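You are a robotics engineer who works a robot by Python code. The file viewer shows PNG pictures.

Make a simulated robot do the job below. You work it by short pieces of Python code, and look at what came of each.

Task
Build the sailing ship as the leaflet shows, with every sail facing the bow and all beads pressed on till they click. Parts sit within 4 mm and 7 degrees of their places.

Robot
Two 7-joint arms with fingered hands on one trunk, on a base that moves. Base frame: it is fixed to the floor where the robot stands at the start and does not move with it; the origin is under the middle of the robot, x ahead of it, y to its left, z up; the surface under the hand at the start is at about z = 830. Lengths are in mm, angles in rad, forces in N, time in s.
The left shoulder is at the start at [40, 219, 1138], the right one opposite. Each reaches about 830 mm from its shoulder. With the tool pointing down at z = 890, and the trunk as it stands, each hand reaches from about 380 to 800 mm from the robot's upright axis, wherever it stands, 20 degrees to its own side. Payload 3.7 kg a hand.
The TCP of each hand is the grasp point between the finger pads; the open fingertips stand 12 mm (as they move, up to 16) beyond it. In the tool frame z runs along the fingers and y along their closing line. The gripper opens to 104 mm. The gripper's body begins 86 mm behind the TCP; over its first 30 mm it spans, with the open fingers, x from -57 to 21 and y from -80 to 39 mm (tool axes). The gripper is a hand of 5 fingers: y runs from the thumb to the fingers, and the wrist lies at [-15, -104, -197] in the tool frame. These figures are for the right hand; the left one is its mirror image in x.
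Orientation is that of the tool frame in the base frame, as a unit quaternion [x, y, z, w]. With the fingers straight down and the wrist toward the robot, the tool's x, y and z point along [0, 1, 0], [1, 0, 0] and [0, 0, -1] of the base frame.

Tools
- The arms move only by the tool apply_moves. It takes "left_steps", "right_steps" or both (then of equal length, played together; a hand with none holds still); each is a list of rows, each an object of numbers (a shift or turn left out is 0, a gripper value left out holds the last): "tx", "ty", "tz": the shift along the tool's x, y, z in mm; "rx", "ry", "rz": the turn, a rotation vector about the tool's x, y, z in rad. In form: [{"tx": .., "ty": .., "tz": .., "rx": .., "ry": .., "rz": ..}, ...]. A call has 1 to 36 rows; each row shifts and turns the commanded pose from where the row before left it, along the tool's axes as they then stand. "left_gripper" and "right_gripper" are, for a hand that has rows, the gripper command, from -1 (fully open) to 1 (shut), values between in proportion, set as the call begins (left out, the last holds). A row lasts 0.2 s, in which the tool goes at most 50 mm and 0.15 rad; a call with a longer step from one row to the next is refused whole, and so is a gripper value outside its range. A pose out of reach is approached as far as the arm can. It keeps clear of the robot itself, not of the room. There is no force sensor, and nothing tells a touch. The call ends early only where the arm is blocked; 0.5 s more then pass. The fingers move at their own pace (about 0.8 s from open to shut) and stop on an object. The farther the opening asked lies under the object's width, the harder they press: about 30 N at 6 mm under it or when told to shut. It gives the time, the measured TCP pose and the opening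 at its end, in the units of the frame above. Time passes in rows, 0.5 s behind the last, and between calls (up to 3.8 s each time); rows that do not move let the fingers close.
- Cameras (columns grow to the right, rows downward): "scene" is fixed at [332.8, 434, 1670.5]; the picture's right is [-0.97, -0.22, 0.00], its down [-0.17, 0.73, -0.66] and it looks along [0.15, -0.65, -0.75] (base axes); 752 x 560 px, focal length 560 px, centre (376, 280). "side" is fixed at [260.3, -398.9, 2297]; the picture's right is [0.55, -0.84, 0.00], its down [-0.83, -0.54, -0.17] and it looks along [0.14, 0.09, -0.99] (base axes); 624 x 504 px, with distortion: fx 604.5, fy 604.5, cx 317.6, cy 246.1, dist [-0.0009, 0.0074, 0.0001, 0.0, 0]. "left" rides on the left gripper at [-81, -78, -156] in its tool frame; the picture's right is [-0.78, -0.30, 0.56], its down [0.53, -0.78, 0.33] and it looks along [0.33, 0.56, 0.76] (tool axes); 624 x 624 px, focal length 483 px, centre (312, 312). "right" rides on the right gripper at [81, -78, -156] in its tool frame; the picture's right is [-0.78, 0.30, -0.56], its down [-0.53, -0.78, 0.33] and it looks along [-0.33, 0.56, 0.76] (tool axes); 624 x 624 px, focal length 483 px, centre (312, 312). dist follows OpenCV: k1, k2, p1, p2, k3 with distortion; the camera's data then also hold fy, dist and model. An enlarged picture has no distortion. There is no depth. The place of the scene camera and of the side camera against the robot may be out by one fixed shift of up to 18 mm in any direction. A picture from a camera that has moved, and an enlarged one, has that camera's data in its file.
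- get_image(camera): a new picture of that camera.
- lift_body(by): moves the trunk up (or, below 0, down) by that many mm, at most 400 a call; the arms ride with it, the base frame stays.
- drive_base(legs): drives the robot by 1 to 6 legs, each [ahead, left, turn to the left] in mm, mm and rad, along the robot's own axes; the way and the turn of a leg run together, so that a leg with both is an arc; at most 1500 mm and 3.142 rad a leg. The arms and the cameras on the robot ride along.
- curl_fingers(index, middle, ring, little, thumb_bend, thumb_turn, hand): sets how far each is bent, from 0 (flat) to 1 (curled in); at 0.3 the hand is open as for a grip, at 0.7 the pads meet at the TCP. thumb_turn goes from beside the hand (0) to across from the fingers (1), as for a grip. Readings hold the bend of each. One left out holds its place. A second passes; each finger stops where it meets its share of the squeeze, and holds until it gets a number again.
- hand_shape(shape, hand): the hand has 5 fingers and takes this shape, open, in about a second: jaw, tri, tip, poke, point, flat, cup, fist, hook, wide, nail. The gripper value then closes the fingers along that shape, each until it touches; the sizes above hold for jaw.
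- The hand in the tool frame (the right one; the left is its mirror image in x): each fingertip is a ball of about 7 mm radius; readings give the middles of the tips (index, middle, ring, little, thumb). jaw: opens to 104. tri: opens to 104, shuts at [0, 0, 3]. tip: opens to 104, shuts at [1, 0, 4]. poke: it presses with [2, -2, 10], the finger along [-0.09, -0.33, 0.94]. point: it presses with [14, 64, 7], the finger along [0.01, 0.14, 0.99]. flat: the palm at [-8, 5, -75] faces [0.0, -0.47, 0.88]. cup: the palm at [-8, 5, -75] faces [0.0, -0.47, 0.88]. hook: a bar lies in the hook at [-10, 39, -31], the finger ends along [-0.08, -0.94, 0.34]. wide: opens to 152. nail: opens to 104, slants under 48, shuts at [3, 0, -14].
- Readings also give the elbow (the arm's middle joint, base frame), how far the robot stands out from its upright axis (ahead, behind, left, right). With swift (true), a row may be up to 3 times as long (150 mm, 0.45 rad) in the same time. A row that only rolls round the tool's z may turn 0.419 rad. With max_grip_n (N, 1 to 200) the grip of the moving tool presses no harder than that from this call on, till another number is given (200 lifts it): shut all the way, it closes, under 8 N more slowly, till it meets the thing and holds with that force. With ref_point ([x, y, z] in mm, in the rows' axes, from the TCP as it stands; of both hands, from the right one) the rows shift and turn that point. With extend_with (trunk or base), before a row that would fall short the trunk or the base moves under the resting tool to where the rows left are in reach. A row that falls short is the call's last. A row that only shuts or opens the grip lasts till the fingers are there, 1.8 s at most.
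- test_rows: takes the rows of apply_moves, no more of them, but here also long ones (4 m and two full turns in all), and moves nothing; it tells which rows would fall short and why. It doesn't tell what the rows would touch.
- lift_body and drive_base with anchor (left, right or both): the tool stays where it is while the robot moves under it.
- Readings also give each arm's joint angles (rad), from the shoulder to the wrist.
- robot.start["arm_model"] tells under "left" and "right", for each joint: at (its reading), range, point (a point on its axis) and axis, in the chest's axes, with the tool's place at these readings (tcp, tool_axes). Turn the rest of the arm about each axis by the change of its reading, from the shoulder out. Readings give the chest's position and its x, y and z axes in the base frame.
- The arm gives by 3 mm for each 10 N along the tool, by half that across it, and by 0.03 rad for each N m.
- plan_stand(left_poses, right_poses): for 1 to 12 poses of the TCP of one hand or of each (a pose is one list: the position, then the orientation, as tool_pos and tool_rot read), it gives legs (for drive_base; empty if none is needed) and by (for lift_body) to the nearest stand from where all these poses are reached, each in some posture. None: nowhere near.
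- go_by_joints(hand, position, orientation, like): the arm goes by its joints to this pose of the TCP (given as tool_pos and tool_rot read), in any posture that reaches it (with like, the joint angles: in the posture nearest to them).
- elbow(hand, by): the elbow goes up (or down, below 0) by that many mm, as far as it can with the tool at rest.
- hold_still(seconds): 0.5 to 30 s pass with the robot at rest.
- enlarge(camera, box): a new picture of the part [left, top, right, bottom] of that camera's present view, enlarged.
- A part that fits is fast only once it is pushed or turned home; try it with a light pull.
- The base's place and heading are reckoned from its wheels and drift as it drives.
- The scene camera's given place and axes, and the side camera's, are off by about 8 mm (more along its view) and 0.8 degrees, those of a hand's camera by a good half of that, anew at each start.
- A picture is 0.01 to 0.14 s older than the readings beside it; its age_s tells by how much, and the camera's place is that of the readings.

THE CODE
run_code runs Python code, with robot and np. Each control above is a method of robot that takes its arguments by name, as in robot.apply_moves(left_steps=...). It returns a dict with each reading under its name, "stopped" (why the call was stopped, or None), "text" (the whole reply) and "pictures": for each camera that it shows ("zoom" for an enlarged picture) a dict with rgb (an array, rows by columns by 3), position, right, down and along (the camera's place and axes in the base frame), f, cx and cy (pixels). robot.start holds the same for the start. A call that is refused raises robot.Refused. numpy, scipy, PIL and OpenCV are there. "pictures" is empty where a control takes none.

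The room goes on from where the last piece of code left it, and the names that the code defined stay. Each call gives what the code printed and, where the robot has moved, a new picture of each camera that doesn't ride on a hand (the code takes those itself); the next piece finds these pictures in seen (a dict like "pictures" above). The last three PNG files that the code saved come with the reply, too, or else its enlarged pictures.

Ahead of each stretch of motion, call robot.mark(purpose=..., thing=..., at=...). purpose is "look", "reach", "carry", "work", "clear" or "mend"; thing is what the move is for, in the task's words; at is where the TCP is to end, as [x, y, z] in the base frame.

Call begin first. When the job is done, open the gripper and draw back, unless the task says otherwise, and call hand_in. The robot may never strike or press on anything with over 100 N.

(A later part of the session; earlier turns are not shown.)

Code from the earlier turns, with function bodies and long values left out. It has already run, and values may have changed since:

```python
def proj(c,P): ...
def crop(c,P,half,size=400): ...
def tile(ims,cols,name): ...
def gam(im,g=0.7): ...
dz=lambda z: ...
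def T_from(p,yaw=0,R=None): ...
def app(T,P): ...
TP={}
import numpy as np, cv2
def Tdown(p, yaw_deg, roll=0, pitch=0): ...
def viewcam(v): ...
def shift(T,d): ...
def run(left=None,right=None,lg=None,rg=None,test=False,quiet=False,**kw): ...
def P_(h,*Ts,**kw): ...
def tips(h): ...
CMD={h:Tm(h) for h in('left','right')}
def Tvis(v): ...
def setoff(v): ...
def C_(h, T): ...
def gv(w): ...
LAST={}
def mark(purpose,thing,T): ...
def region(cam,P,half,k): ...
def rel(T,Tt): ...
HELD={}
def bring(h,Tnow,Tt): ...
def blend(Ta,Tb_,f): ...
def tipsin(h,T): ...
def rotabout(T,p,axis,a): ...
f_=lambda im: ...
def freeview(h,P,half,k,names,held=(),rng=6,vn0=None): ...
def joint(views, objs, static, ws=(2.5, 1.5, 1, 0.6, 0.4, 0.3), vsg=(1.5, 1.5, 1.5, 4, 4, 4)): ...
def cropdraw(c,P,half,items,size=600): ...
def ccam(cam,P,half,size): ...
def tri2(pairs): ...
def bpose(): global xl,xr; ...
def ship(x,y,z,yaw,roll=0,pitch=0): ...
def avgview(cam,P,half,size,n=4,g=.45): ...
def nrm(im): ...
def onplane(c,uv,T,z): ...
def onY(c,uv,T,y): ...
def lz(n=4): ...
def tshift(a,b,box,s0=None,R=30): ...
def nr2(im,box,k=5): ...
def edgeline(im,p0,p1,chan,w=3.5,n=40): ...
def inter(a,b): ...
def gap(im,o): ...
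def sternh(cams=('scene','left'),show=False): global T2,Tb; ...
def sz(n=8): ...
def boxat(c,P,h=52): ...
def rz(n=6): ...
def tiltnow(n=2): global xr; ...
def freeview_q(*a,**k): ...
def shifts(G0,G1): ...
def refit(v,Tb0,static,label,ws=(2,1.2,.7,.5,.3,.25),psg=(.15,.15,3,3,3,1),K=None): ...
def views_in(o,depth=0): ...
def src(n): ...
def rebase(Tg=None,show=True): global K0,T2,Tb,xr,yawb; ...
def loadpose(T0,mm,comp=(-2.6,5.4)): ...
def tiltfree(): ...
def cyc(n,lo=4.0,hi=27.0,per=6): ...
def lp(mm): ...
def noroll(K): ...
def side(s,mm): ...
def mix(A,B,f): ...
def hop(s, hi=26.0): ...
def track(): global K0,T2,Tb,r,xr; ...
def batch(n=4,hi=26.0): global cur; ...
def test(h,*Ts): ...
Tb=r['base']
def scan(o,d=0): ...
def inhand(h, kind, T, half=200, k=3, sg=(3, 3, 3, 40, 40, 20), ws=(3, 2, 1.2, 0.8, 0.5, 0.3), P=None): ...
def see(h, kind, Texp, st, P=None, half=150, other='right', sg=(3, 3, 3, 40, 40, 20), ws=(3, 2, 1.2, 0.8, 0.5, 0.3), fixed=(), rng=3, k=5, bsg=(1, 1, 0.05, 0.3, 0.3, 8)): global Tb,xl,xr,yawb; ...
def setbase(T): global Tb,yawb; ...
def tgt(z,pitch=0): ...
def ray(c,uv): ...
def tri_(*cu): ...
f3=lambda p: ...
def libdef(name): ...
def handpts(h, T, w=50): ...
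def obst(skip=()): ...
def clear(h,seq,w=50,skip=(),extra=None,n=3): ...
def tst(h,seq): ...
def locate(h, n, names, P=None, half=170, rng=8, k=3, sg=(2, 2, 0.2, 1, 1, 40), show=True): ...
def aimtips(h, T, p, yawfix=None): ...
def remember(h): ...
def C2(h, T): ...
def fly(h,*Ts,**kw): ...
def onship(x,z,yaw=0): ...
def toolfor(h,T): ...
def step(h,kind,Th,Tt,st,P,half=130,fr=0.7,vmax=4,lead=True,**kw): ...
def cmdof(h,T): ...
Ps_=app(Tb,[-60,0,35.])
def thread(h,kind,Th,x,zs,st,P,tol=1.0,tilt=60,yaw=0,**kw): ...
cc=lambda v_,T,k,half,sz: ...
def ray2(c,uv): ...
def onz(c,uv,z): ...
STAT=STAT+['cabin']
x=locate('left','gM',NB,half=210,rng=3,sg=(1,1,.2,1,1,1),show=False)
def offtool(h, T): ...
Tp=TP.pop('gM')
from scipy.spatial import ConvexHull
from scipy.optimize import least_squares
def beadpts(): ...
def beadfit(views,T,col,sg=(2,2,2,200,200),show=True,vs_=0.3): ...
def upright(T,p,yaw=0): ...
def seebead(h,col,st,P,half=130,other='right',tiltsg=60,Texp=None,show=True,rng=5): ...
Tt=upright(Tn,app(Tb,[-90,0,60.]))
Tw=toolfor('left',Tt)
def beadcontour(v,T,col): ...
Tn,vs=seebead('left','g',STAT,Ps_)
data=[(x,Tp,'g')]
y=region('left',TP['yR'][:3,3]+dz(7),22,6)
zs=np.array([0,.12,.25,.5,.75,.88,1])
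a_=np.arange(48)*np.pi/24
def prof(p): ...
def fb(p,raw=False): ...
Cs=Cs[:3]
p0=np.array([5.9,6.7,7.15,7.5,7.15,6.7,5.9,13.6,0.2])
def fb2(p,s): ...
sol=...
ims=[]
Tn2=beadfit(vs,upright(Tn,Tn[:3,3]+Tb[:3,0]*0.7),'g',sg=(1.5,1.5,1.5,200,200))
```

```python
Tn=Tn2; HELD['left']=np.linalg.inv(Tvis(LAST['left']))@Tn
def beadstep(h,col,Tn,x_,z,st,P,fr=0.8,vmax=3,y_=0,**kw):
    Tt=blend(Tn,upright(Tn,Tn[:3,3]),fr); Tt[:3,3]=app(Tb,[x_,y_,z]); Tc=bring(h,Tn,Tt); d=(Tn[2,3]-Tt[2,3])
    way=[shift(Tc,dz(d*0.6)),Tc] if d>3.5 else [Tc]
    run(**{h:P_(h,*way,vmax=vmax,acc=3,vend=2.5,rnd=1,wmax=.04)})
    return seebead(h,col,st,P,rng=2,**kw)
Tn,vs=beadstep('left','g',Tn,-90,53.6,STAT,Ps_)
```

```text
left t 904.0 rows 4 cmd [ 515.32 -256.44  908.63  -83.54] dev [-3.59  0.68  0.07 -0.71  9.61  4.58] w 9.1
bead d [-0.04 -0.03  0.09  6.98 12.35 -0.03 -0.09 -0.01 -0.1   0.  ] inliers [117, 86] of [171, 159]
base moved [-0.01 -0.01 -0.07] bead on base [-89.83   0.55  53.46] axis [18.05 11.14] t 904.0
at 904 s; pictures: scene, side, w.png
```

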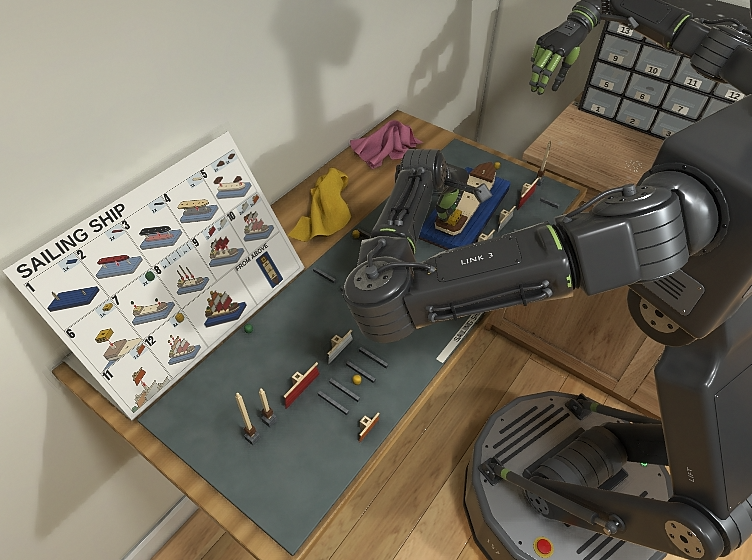

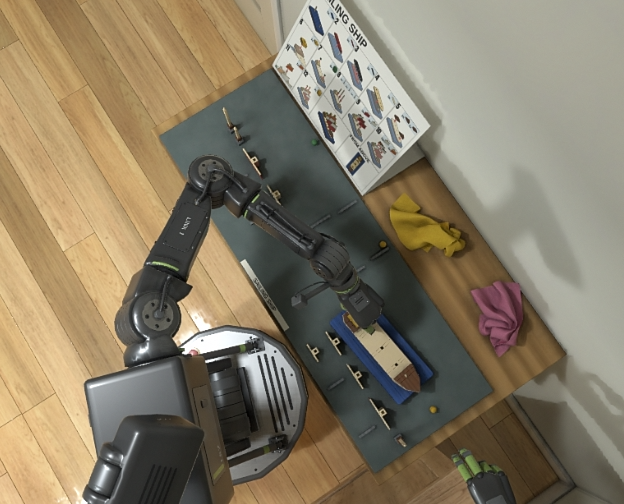

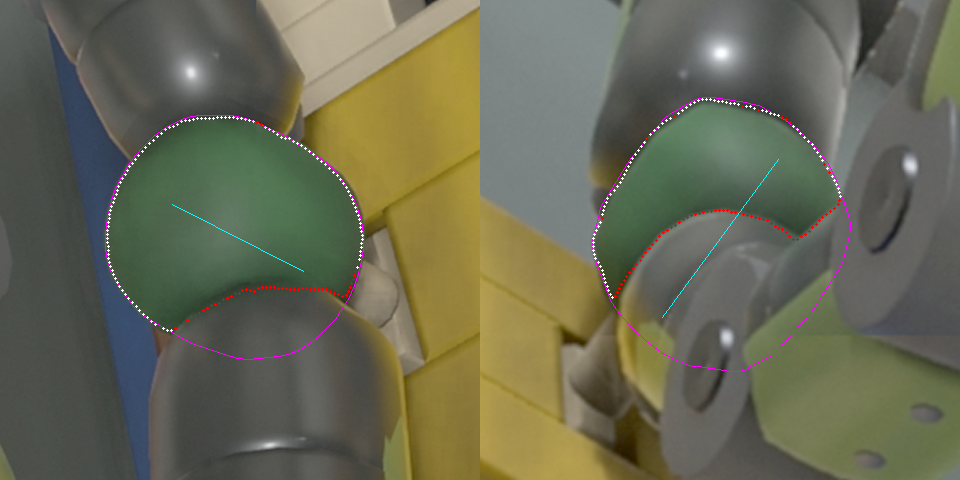

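```python
mark('work','green bead',shift(CMD['left'],dz(-8)))
Tn,vs=beadstep('left','g',Tn,-90,46.3,STAT,Ps_,fr=0.5,vmax=2.5); print(tips('left')[[0,4]])
```

```text
left t 904.9 rows 4 cmd [ 514.79 -256.38  901.52  -83.58] dev [-3.35  2.03  0.58  0.56 12.51  6.63] w 9.5
bead d [  0.28   0.41   0.2  -48.55 -54.09  -0.05   0.01  -0.02   0.01   0.02] inliers [106, 69] of [170, 151]
base moved [-0.01  0.01  0.07] bead on base [-90.55   0.28  47.53] axis [-21.07 -58.3 ] t 904.9
[[ -4.1  10.9 -13.2]
 [ -2.4 -13.3 -14.9]]
at 905 s; pictures: scene, side, w.png
```

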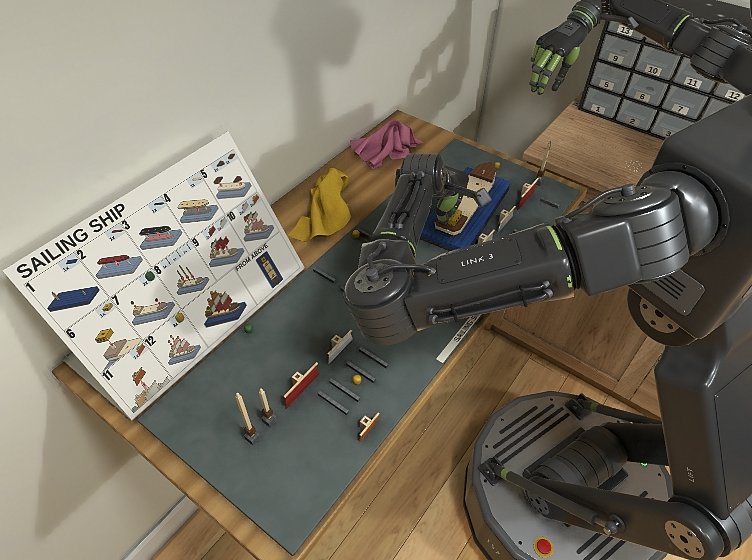

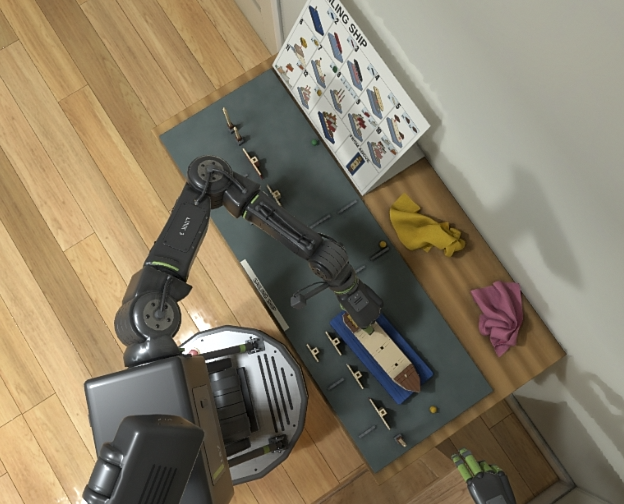

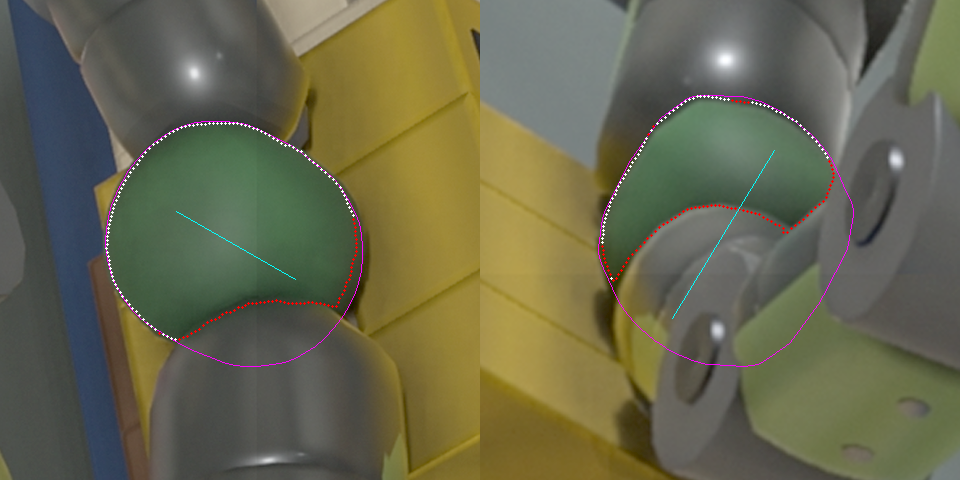

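```python
HELD.pop('left',None); Tv=Tvis(LAST['left'])
run(left=[CMD['left']],lg=gv(22)); print(tips('left')[[0,4]])
def presspose(h,T,p,up_):
    # tool pose with T's heading but upright, whose shut nails stand up_ above the point p
    T=T.copy(); y=T[:3,1]; R=Tdown([0,0,0],np.degrees(np.arctan2(y[1],y[0])))[:3,:3]; c=np.array([-3.2*(1 if h=='left' else -1),-2.2,-5.6])
    return T_from(np.array(p)+dz(up_)-R@c,R=R)
ptop=app(Tb,[-90,0,61.8]); Tq=presspose('left',Tv,ptop,6)
mark('work','green bead',shift(Tq,dz(-7)))
run(left=P_('left',shift(CMD['left'],dz(17)),C_('left',Tq),vmax=9,wmax=.08,acc=6,vend=4,rnd=2))
Tn,vs=seebead(None,'g',STAT,Ps_,Texp=onship(-90,47.3),tiltsg=60,show=False)
xl=freeview_q('left',Ps_,170,4,STAT,[('bead',Tn)],rng=3); LAST['left']=xl; setoff(xl)
Tn=beadfit([xl,LAST['right']],Tn,'g',sg=(1,1,1.5,60,60)); print('before press',rel(Tn,Tb)[:3],(Tb[:3,:3].T@Tn[:3,2])[:2]*1000)
```

```text
left t 906.2 rows 1 cmd [ 514.79 -256.38  901.52  -83.58] dev [-3.64  1.68  0.68 -2.9   9.51  6.47] w 26.9
[[ -1.7  19.1 -13.6]
 [ -2.5 -23.4 -15.1]]
left t 907.6 rows 5 cmd [ 515.46 -256.97  922.09  -83.49] dev [-2.67  1.78 -0.19  0.65  5.21  7.57] w 24.0
bead d [-0.4  -0.2   0.24 30.97  7.5   0.09  0.   -0.02] inliers [91] of [185]
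base moved [-0.11 -0.04  0.07] bead on base [-90.34   0.06  47.55] axis [  7.54 -30.97] t 907.6
bead d [  0.04   0.04   0.09   3.54 -41.88   0.08  -0.06  -0.01  -0.06   0.  ] inliers [136, 85] of [170, 185]
before press [-90.01   0.13  47.64] [-34.33 -34.48]
at 908 s; pictures: scene, side, w.png
```

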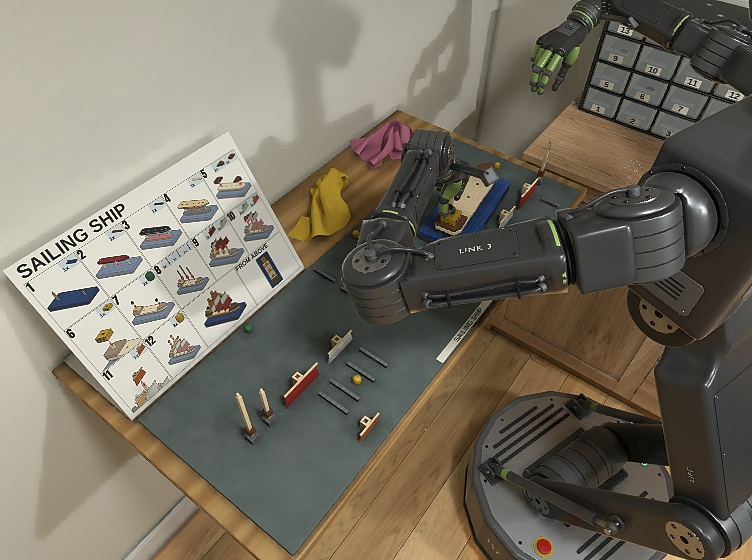

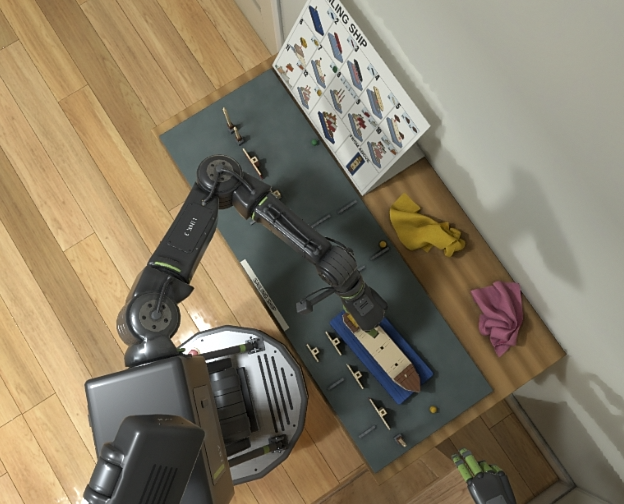

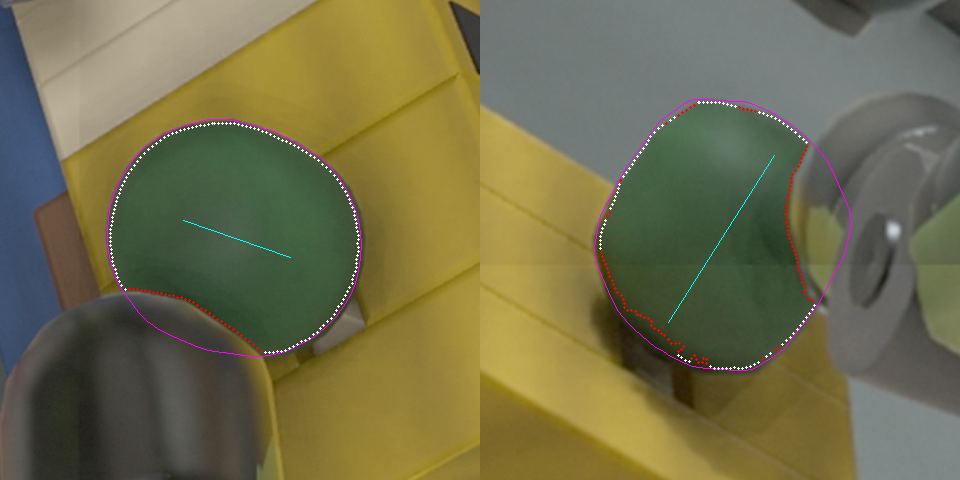

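```python
run(left=[CMD['left']],lg=1,max_grip_n=20); print(tips('left')[[0,4]])
Tg=aimtips('left',Tb,[-90,0,47.6+14.8+8.8]); print(Tg[:3,3]-CMD['left'][:3,3])
Tp1=loadpose(Tg,9.0,(-2.0,4.0))
run(left=P_('left',shift(Tg,dz(2)),Tg,Tp1,vmax=3.5,acc=3,vend=1.5,rnd=1)+[Tp1]); print(tips('left')[[0,4]])
def beadnow(x_,z,col,st,P,h='left',tsg=60):
    global xl
    Tn,vs=seebead(None,col,st,P,Texp=onship(x_,z),tiltsg=tsg,show=False)
    xl=freeview_q(h,P,170,4,st,[('bead',Tn)],rng=3); LAST[h]=xl; setoff(xl)
    Tn=beadfit([xl]+vs,onship(x_,z),col,sg=(.5,.5,1.5,tsg,tsg)); print('bead',rel(Tn,Tb)[:3],(Tb[:3,:3].T@Tn[:3,2])[:2]*1000,'tips',tipsin(h,Tb)[[0,4]].round(1).tolist()); return Tn
Tn=beadnow(-90,46.8,'g',STAT,Ps_)
```

```text
left t 909.1 rows 1 cmd [ 515.46 -256.97  922.09  -83.49] dev [-2.61  2.13 -0.09 -1.28  4.69  7.56] w 0.0
[[ -3.6   4.4 -13.3]
 [ -3.4  -7.2 -13.9]]
[ 0.58  0.51 -2.75]
left t 910.8 rows 6 cmd [ 515.07 -254.83  910.34  -83.49] dev [-2.04  0.83  5.86 -4.62  1.73  7.54] w 0.0
[[ -5.3   2.6 -13.9]
 [ -3.5  -7.1 -16.7]]
bead d [ 0.05 -0.17 -0.46 56.42 -2.97  0.07 -0.02  0.01] inliers [69] of [178]
base moved [ 0.04  0.   -0.09] bead on base [-89.97   0.22  46.35] axis [ -2.91 -56.4 ] t 910.8
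bead d [  0.09  -0.12  -0.38  30.41 -17.75   0.06  -0.07  -0.02  -0.1   -0.  ] inliers [83, 67] of [141, 178]
bead [-89.78   0.09  46.43] [-17.74 -30.41] tips [[-85.9, -2.0, 68.1], [-95.6, -0.3, 70.9]]
at 911 s; pictures: scene, side, w.png
```

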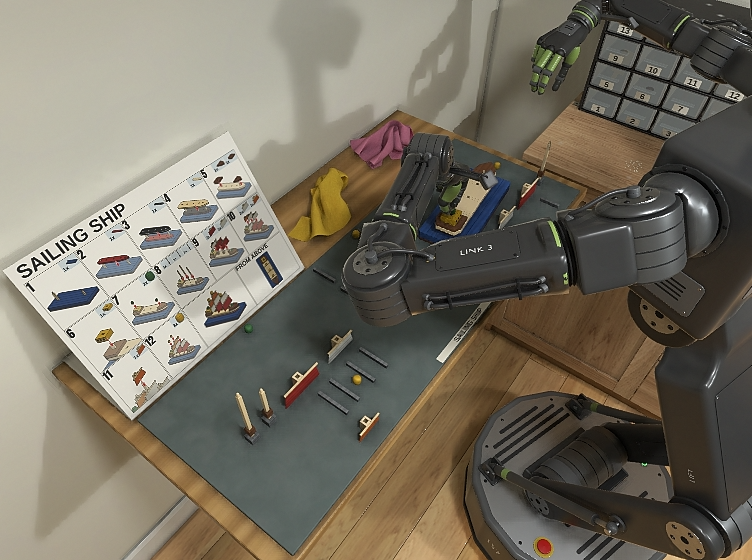

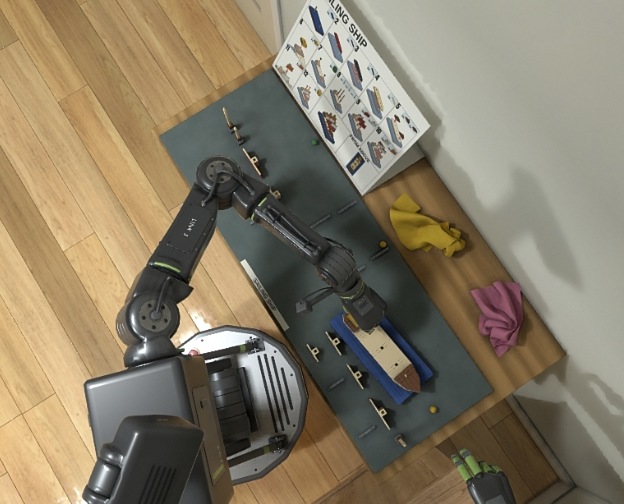

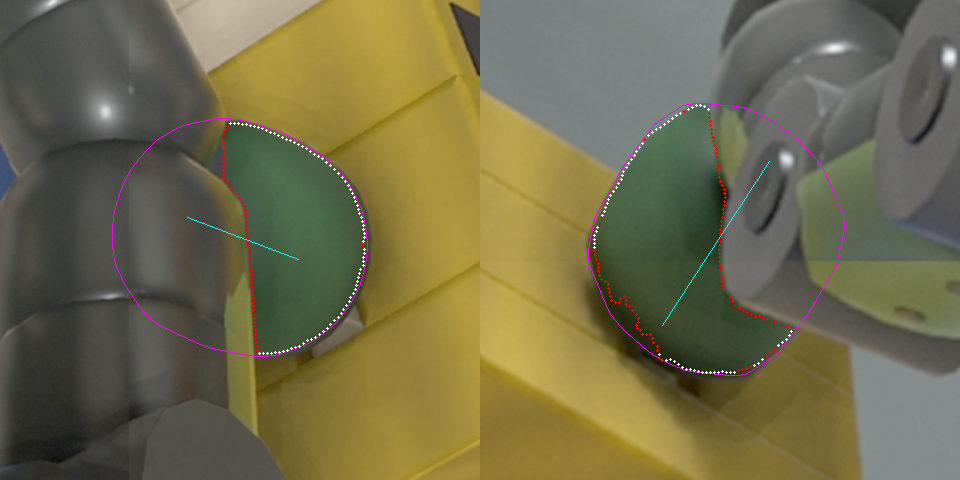

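```python
Tp2=loadpose(Tg,12.5,(-2.0,4.0))
run(left=[mix(Tp1,Tp2,.6),Tp2,Tp2]); Tn=beadnow(-90,46.4,'g',STAT,Ps_)
run(left=P_('left',shift(Tg,dz(3)),vmax=7,acc=5))
run(left=[CMD['left']],lg=gv(22)); print(tips('left')[[0,4]])
Tn=beadnow(-90,46.8,'g',STAT,Ps_)
```

```text
left t 911.5 rows 3 cmd [ 514.79 -254.27  906.84  -83.49] dev [-1.71  0.4   9.06 -7.97 -1.24  7.52] w 0.0
bead d [ -0.11  -0.14  -0.09  55.17 -21.41   0.06  -0.01   0.  ] inliers [64] of [185]
base moved [0.   0.   0.05] bead on base [-89.96   0.25  46.33] axis [-21.36 -55.14] t 911.5
bead d [  0.05  -0.12   0.02  45.64 -42.7    0.05  -0.04  -0.02  -0.07  -0.02] inliers [82, 65] of [142, 185]
bead [-89.65   0.19  46.43] [-42.68 -45.61] tips [[-85.5, -2.2, 68.2], [-95.8, -0.4, 70.5]]
left t 912.6 rows 4 cmd [ 515.79 -256.27  922.34  -83.49] dev [-3.63  1.02  0.26 -0.76  2.76  7.56] w 0.0
left t 913.7 rows 1 cmd [ 515.79 -256.27  922.34  -83.49] dev [-3.15  0.9   0.26 -0.76  2.76  7.56] w 23.0
[[ -3.5  19.3 -13.3]
 [ -2.8 -19.1 -15.6]]
bead d [-0.04 -0.17 -0.4  30.12 -2.38  0.08 -0.01  0.01] inliers [93] of [191]
base moved [-0.03 -0.01  0.01] bead on base [-89.99   0.05  46.4 ] axis [ -2.35 -30.13] t 913.7
bead d [  0.07  -0.13  -0.34  31.79 -36.43   0.07  -0.03  -0.03  -0.07  -0.  ] inliers [146, 93] of [170, 187]
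bead [-89.68   0.09  46.47] [-36.41 -31.77] tips [[-69.4, 0.3, 74.3], [-107.8, 0.8, 76.5]]
at 914 s; pictures: scene, side, w.png
```

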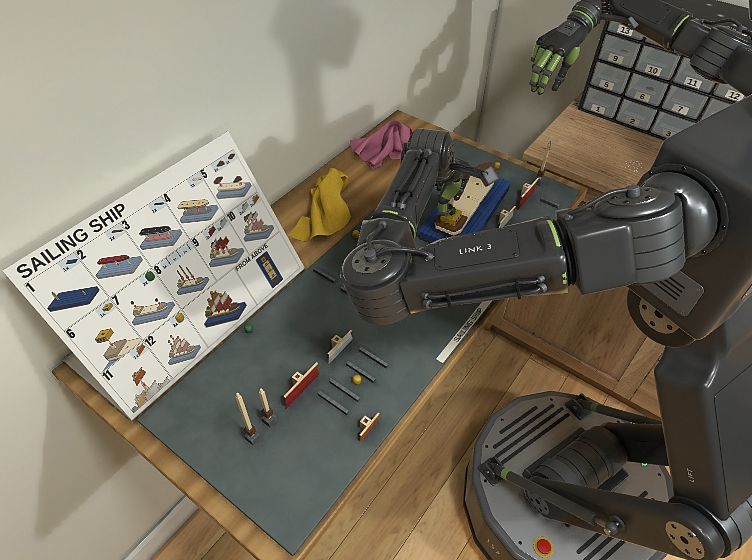

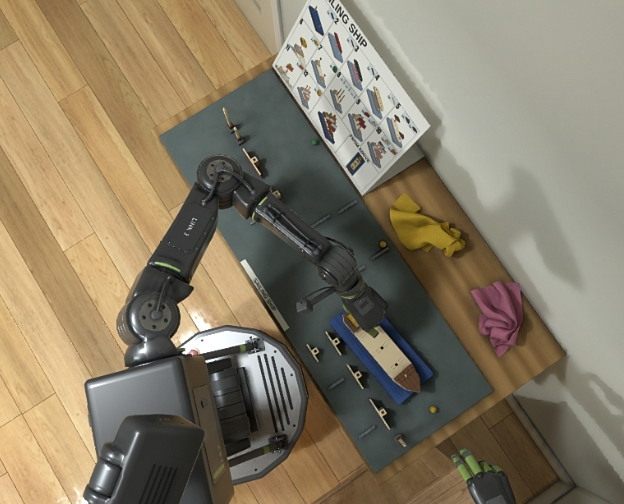

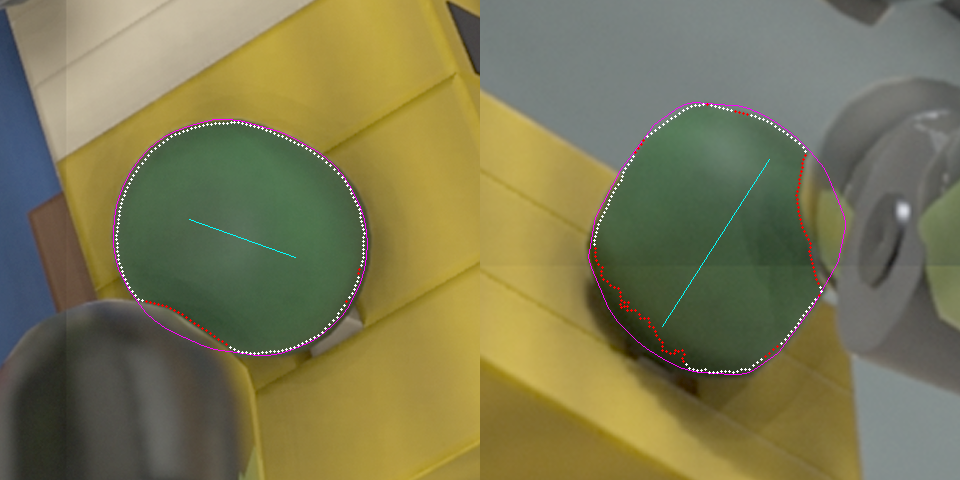

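```python
Tg=aimtips('left',Tb,[-90,0,46.4+10.6])
mark('work','green bead',Tg)
run(left=P_('left',shift(Tg,dz(12)),Tg,vmax=7,acc=5,vend=3,rnd=2))
run(left=[CMD['left']]*2,lg=1,max_grip_n=1.5); print(tips('left')[[0,4]])
Tn=beadnow(-90,46.4,'g',STAT,Ps_)
run(left=[shift(CMD['left'],dz(z)) for z in(1.5,3.5,5)]); print(tips('left')[[0,4]])
Tn=beadnow(-90,47.5,'g',STAT,Ps_)
```

```text
left t 914.9 rows 5 cmd [ 515.06 -254.9   903.96  -83.49] dev [-2.62  1.52  0.14 -0.76  2.76  7.56] w 23.0
left t 916.5 rows 2 cmd [ 515.06 -254.9   903.96  -83.49] dev [-3.18  0.3  -0.26  1.17  3.28  7.57] w 11.7
[[ -3.1  11.1 -13.5]
 [ -3.  -14.9 -15.3]]
bead d [-0.26 -0.27  0.15 37.15 32.19  0.06 -0.01 -0.01] inliers [99] of [174]
base moved [ 0.01  0.   -0.2 ] bead on base [-90.5   -0.03  46.57] axis [ 32.24 -37.14] t 916.5
bead d [  0.07  -0.28   0.36  29.84 -14.29   0.07  -0.08  -0.04  -0.13  -0.08] inliers [101, 95] of [173, 169]
bead [-89.83  -0.07  46.76] [-14.28 -29.83] tips [[-78.2, 0.2, 56.1], [-104.2, 0.1, 57.8]]
left t 917.6 rows 3 cmd [ 515.06 -254.9   908.96  -83.49] dev [-4.39  0.32 -0.46 -0.76  2.76  7.56] w 11.4
[[ -3.1  11.1 -13.5]
 [ -2.7 -15.2 -15.8]]
bead d [  2.57  -1.47   2.25 353.52 -90.44  -2.23   0.05   0.04] inliers [36] of [475]
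base moved [-0.03 -0.01  0.26] bead on base [-86.78   0.98  50.21] axis [ -88.49 -345.7 ] t 917.6
bead d [  0.55  -0.31   1.65 361.51 -84.14  -2.28  -0.41   0.02  -0.39   0.05] inliers [24, 32] of [171, 474]
bead [-88.87   2.17  49.62] [ -82.22 -353.27] tips [[-78.2, -0.4, 61.1], [-104.5, -0.2, 63.3]]
at 919 s; pictures: scene, side, w.png
```

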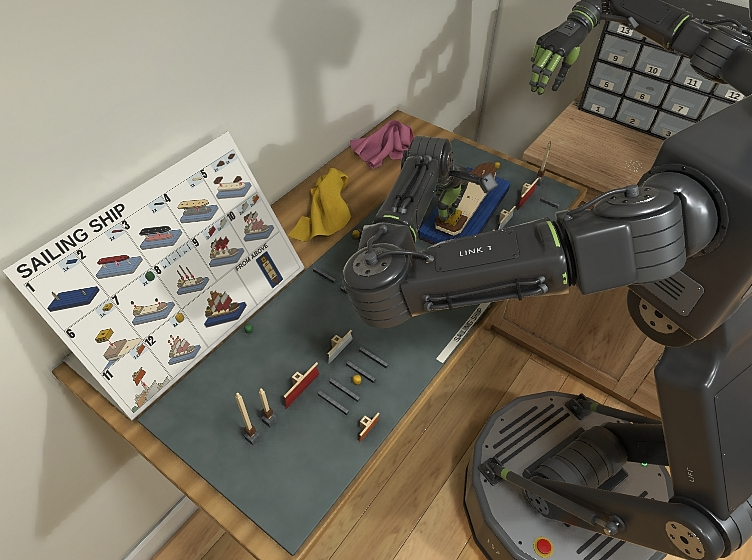

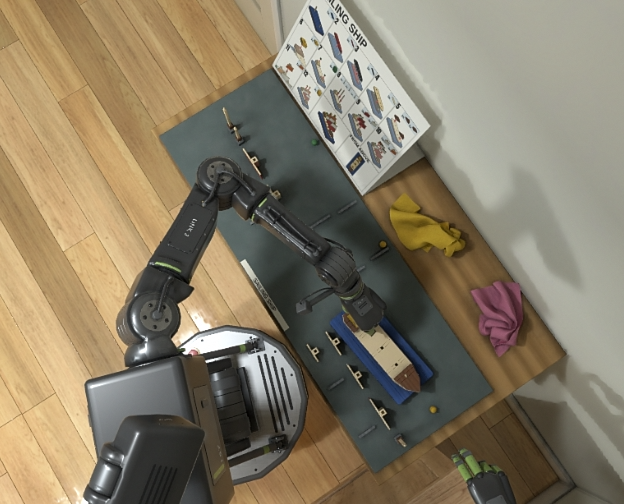

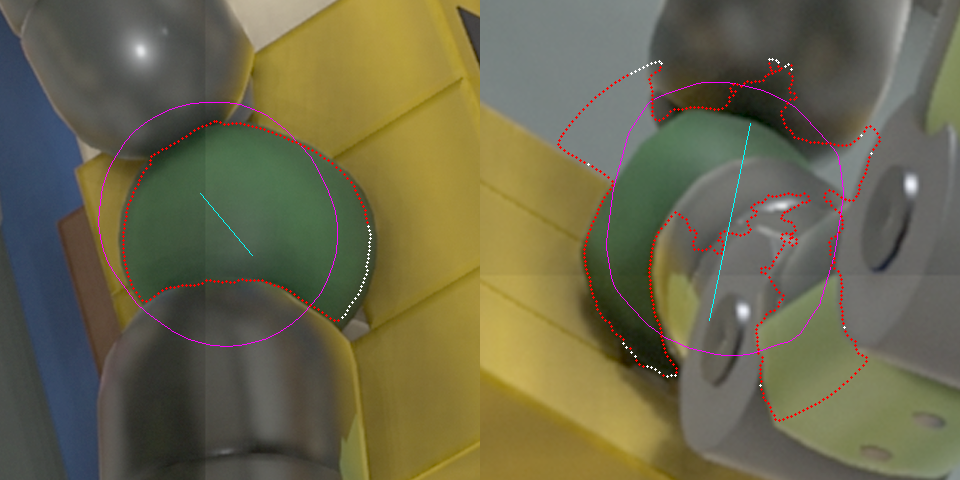

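View /workdir/runs/start0/leaf_rect.png

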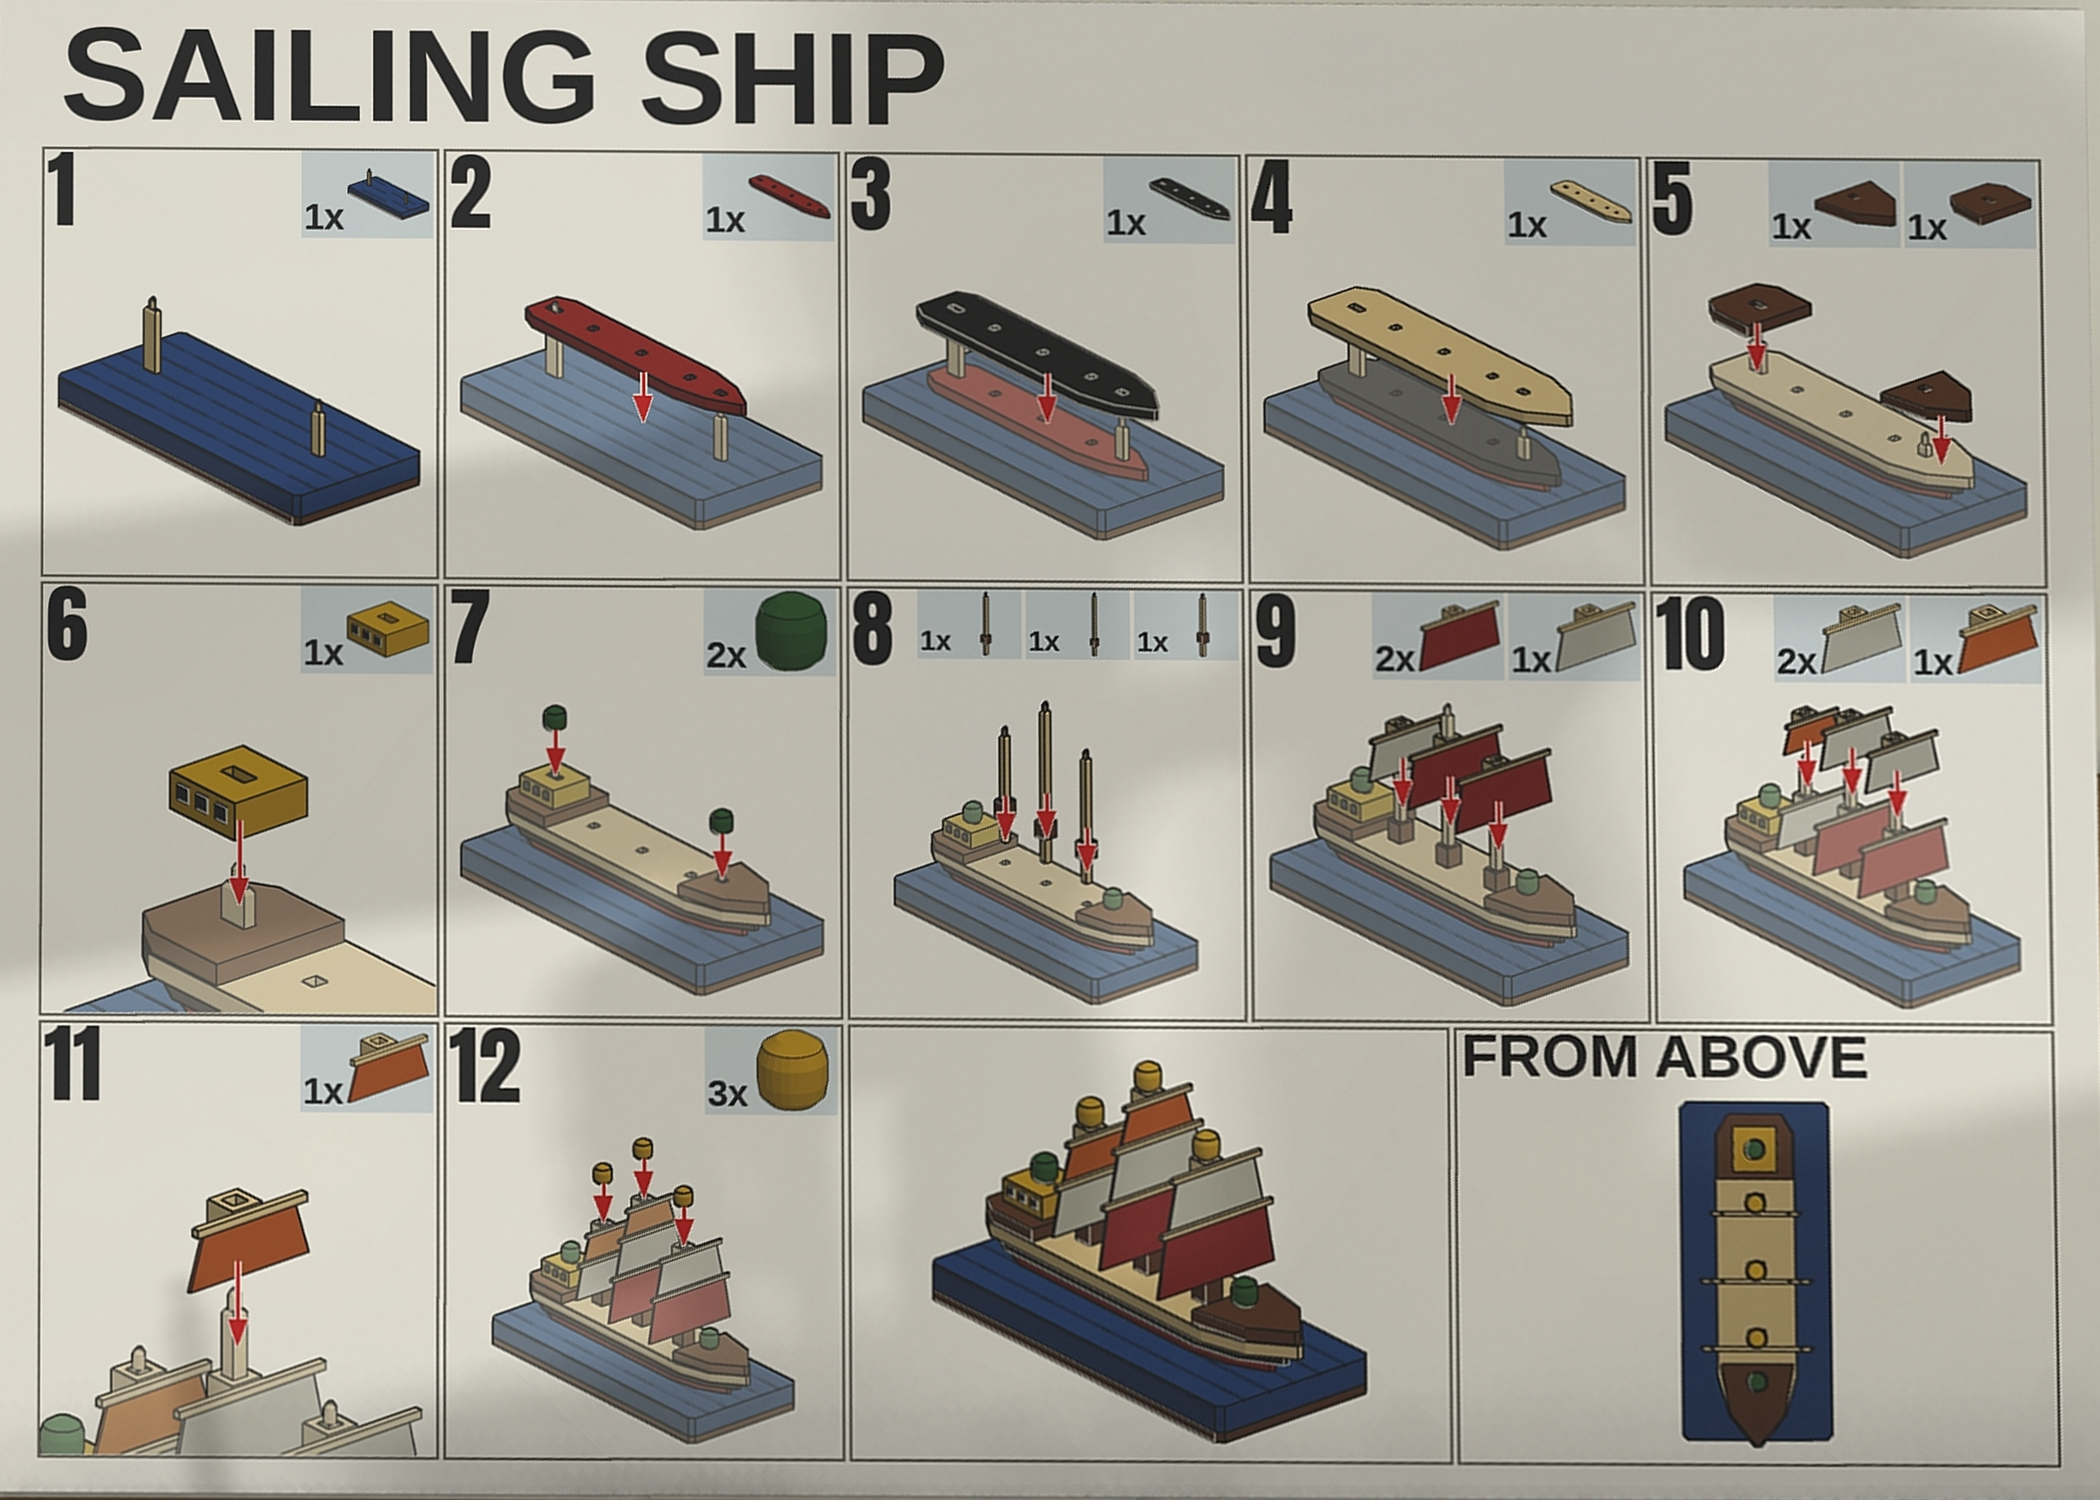

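```python
import os
import inspect
import ast,re
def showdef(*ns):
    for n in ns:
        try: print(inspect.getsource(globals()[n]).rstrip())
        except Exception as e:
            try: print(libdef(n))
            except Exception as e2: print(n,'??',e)
showdef('see','step','setbase','locate','inhand','fly','tst','test','C_','C2','remember','setoff','aimtips','offtool','toolfor','cmdof','onship','ship','grasp','gv','upright','presspose','loadpose','mix','rotabout')
```

```text
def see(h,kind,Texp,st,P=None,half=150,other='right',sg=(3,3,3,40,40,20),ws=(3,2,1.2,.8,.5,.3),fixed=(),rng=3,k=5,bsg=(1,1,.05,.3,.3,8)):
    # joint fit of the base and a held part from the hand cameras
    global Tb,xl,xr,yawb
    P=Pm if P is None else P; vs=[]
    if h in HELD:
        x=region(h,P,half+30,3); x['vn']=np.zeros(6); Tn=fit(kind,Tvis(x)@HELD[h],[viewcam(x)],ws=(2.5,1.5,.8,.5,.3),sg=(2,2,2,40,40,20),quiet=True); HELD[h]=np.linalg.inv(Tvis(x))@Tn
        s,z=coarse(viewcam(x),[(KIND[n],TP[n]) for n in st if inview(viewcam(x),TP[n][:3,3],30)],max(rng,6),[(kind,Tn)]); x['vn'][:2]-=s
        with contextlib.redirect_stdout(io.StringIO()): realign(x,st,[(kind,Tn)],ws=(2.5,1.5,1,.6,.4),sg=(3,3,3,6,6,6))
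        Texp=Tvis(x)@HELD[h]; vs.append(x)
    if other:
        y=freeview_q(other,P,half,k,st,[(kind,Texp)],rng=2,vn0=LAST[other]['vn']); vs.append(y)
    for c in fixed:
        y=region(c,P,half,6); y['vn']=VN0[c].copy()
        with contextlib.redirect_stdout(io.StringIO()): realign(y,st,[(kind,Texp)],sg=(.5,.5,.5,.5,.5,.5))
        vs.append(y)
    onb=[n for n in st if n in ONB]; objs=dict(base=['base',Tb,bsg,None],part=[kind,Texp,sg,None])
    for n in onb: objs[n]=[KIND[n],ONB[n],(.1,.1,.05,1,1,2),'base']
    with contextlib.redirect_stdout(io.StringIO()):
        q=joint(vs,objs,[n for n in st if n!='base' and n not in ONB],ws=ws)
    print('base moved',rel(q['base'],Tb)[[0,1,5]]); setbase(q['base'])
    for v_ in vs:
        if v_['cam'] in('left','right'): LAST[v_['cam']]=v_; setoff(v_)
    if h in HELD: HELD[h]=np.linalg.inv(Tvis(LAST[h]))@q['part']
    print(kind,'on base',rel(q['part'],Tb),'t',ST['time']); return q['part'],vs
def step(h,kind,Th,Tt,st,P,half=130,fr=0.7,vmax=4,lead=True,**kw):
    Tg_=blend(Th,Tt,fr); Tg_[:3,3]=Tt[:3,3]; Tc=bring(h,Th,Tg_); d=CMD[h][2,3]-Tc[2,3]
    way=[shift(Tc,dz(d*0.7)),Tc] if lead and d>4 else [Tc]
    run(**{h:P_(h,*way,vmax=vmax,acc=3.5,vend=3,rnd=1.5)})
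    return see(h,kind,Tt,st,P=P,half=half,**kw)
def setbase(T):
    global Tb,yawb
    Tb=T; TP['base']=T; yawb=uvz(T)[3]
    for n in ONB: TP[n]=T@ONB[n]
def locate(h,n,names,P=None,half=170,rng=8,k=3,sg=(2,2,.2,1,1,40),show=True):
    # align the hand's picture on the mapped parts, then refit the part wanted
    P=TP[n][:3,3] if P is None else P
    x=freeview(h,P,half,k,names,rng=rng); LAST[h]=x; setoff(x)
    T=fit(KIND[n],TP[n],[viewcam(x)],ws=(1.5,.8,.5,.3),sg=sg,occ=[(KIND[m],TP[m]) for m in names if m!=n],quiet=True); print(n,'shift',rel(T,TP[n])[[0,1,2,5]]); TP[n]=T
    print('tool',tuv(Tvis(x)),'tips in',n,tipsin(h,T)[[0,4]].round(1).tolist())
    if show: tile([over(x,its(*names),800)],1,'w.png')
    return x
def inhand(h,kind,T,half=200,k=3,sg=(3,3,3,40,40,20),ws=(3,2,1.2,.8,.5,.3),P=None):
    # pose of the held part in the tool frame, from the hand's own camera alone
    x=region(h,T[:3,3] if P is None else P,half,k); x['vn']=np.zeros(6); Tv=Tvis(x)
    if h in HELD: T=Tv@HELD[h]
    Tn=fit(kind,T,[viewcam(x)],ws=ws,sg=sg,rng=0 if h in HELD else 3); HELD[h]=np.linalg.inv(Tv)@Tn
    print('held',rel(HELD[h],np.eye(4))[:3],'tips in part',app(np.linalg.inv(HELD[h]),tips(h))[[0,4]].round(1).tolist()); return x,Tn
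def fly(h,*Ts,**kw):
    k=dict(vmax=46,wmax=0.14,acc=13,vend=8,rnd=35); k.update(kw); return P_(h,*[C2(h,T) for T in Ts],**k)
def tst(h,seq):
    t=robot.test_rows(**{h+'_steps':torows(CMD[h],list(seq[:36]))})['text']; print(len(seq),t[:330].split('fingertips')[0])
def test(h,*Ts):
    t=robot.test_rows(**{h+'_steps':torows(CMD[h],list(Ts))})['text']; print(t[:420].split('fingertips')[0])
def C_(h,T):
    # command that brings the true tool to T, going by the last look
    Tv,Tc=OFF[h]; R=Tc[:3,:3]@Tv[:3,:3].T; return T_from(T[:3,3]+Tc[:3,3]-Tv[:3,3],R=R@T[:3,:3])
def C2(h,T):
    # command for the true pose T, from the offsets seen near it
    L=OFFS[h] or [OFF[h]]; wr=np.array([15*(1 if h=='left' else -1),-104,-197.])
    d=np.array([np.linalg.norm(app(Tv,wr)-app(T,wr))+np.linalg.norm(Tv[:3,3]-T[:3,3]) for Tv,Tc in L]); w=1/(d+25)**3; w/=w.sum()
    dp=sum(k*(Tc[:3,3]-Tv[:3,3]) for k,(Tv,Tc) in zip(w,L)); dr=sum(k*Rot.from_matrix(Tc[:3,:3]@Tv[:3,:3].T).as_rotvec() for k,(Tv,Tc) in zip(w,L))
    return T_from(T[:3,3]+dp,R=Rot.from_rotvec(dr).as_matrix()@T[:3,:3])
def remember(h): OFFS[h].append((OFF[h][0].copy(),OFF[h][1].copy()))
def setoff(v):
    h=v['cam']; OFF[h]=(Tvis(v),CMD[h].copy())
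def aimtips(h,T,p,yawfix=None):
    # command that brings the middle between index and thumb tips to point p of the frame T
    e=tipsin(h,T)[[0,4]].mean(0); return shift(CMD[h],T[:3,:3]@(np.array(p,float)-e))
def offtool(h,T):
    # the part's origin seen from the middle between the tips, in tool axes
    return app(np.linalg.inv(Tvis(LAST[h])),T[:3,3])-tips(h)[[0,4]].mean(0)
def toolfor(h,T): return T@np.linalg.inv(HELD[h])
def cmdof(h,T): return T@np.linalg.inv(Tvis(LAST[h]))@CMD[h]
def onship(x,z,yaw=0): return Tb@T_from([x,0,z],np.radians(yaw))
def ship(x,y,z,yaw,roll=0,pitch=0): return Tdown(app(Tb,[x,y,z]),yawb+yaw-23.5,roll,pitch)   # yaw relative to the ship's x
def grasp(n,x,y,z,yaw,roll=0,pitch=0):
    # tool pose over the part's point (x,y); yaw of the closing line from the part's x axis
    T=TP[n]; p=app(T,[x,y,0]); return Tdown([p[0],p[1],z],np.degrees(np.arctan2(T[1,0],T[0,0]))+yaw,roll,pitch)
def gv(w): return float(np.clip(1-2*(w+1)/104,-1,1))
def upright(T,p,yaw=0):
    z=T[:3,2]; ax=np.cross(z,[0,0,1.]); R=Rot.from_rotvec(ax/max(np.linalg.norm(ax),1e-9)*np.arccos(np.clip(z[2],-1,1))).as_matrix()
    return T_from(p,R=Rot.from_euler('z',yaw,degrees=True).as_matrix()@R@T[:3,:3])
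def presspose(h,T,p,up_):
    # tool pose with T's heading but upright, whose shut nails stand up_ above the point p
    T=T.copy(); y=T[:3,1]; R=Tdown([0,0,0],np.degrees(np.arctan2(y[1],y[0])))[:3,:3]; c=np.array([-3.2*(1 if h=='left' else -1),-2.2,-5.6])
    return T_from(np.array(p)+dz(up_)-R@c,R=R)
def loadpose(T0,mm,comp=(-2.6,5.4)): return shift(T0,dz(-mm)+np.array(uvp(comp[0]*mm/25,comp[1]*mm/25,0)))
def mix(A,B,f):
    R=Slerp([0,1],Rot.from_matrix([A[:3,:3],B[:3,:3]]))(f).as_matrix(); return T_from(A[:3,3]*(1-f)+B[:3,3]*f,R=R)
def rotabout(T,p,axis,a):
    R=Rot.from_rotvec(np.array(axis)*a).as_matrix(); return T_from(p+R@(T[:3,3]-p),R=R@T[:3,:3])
at 919 s; pictures: none, as the robot has not moved
```

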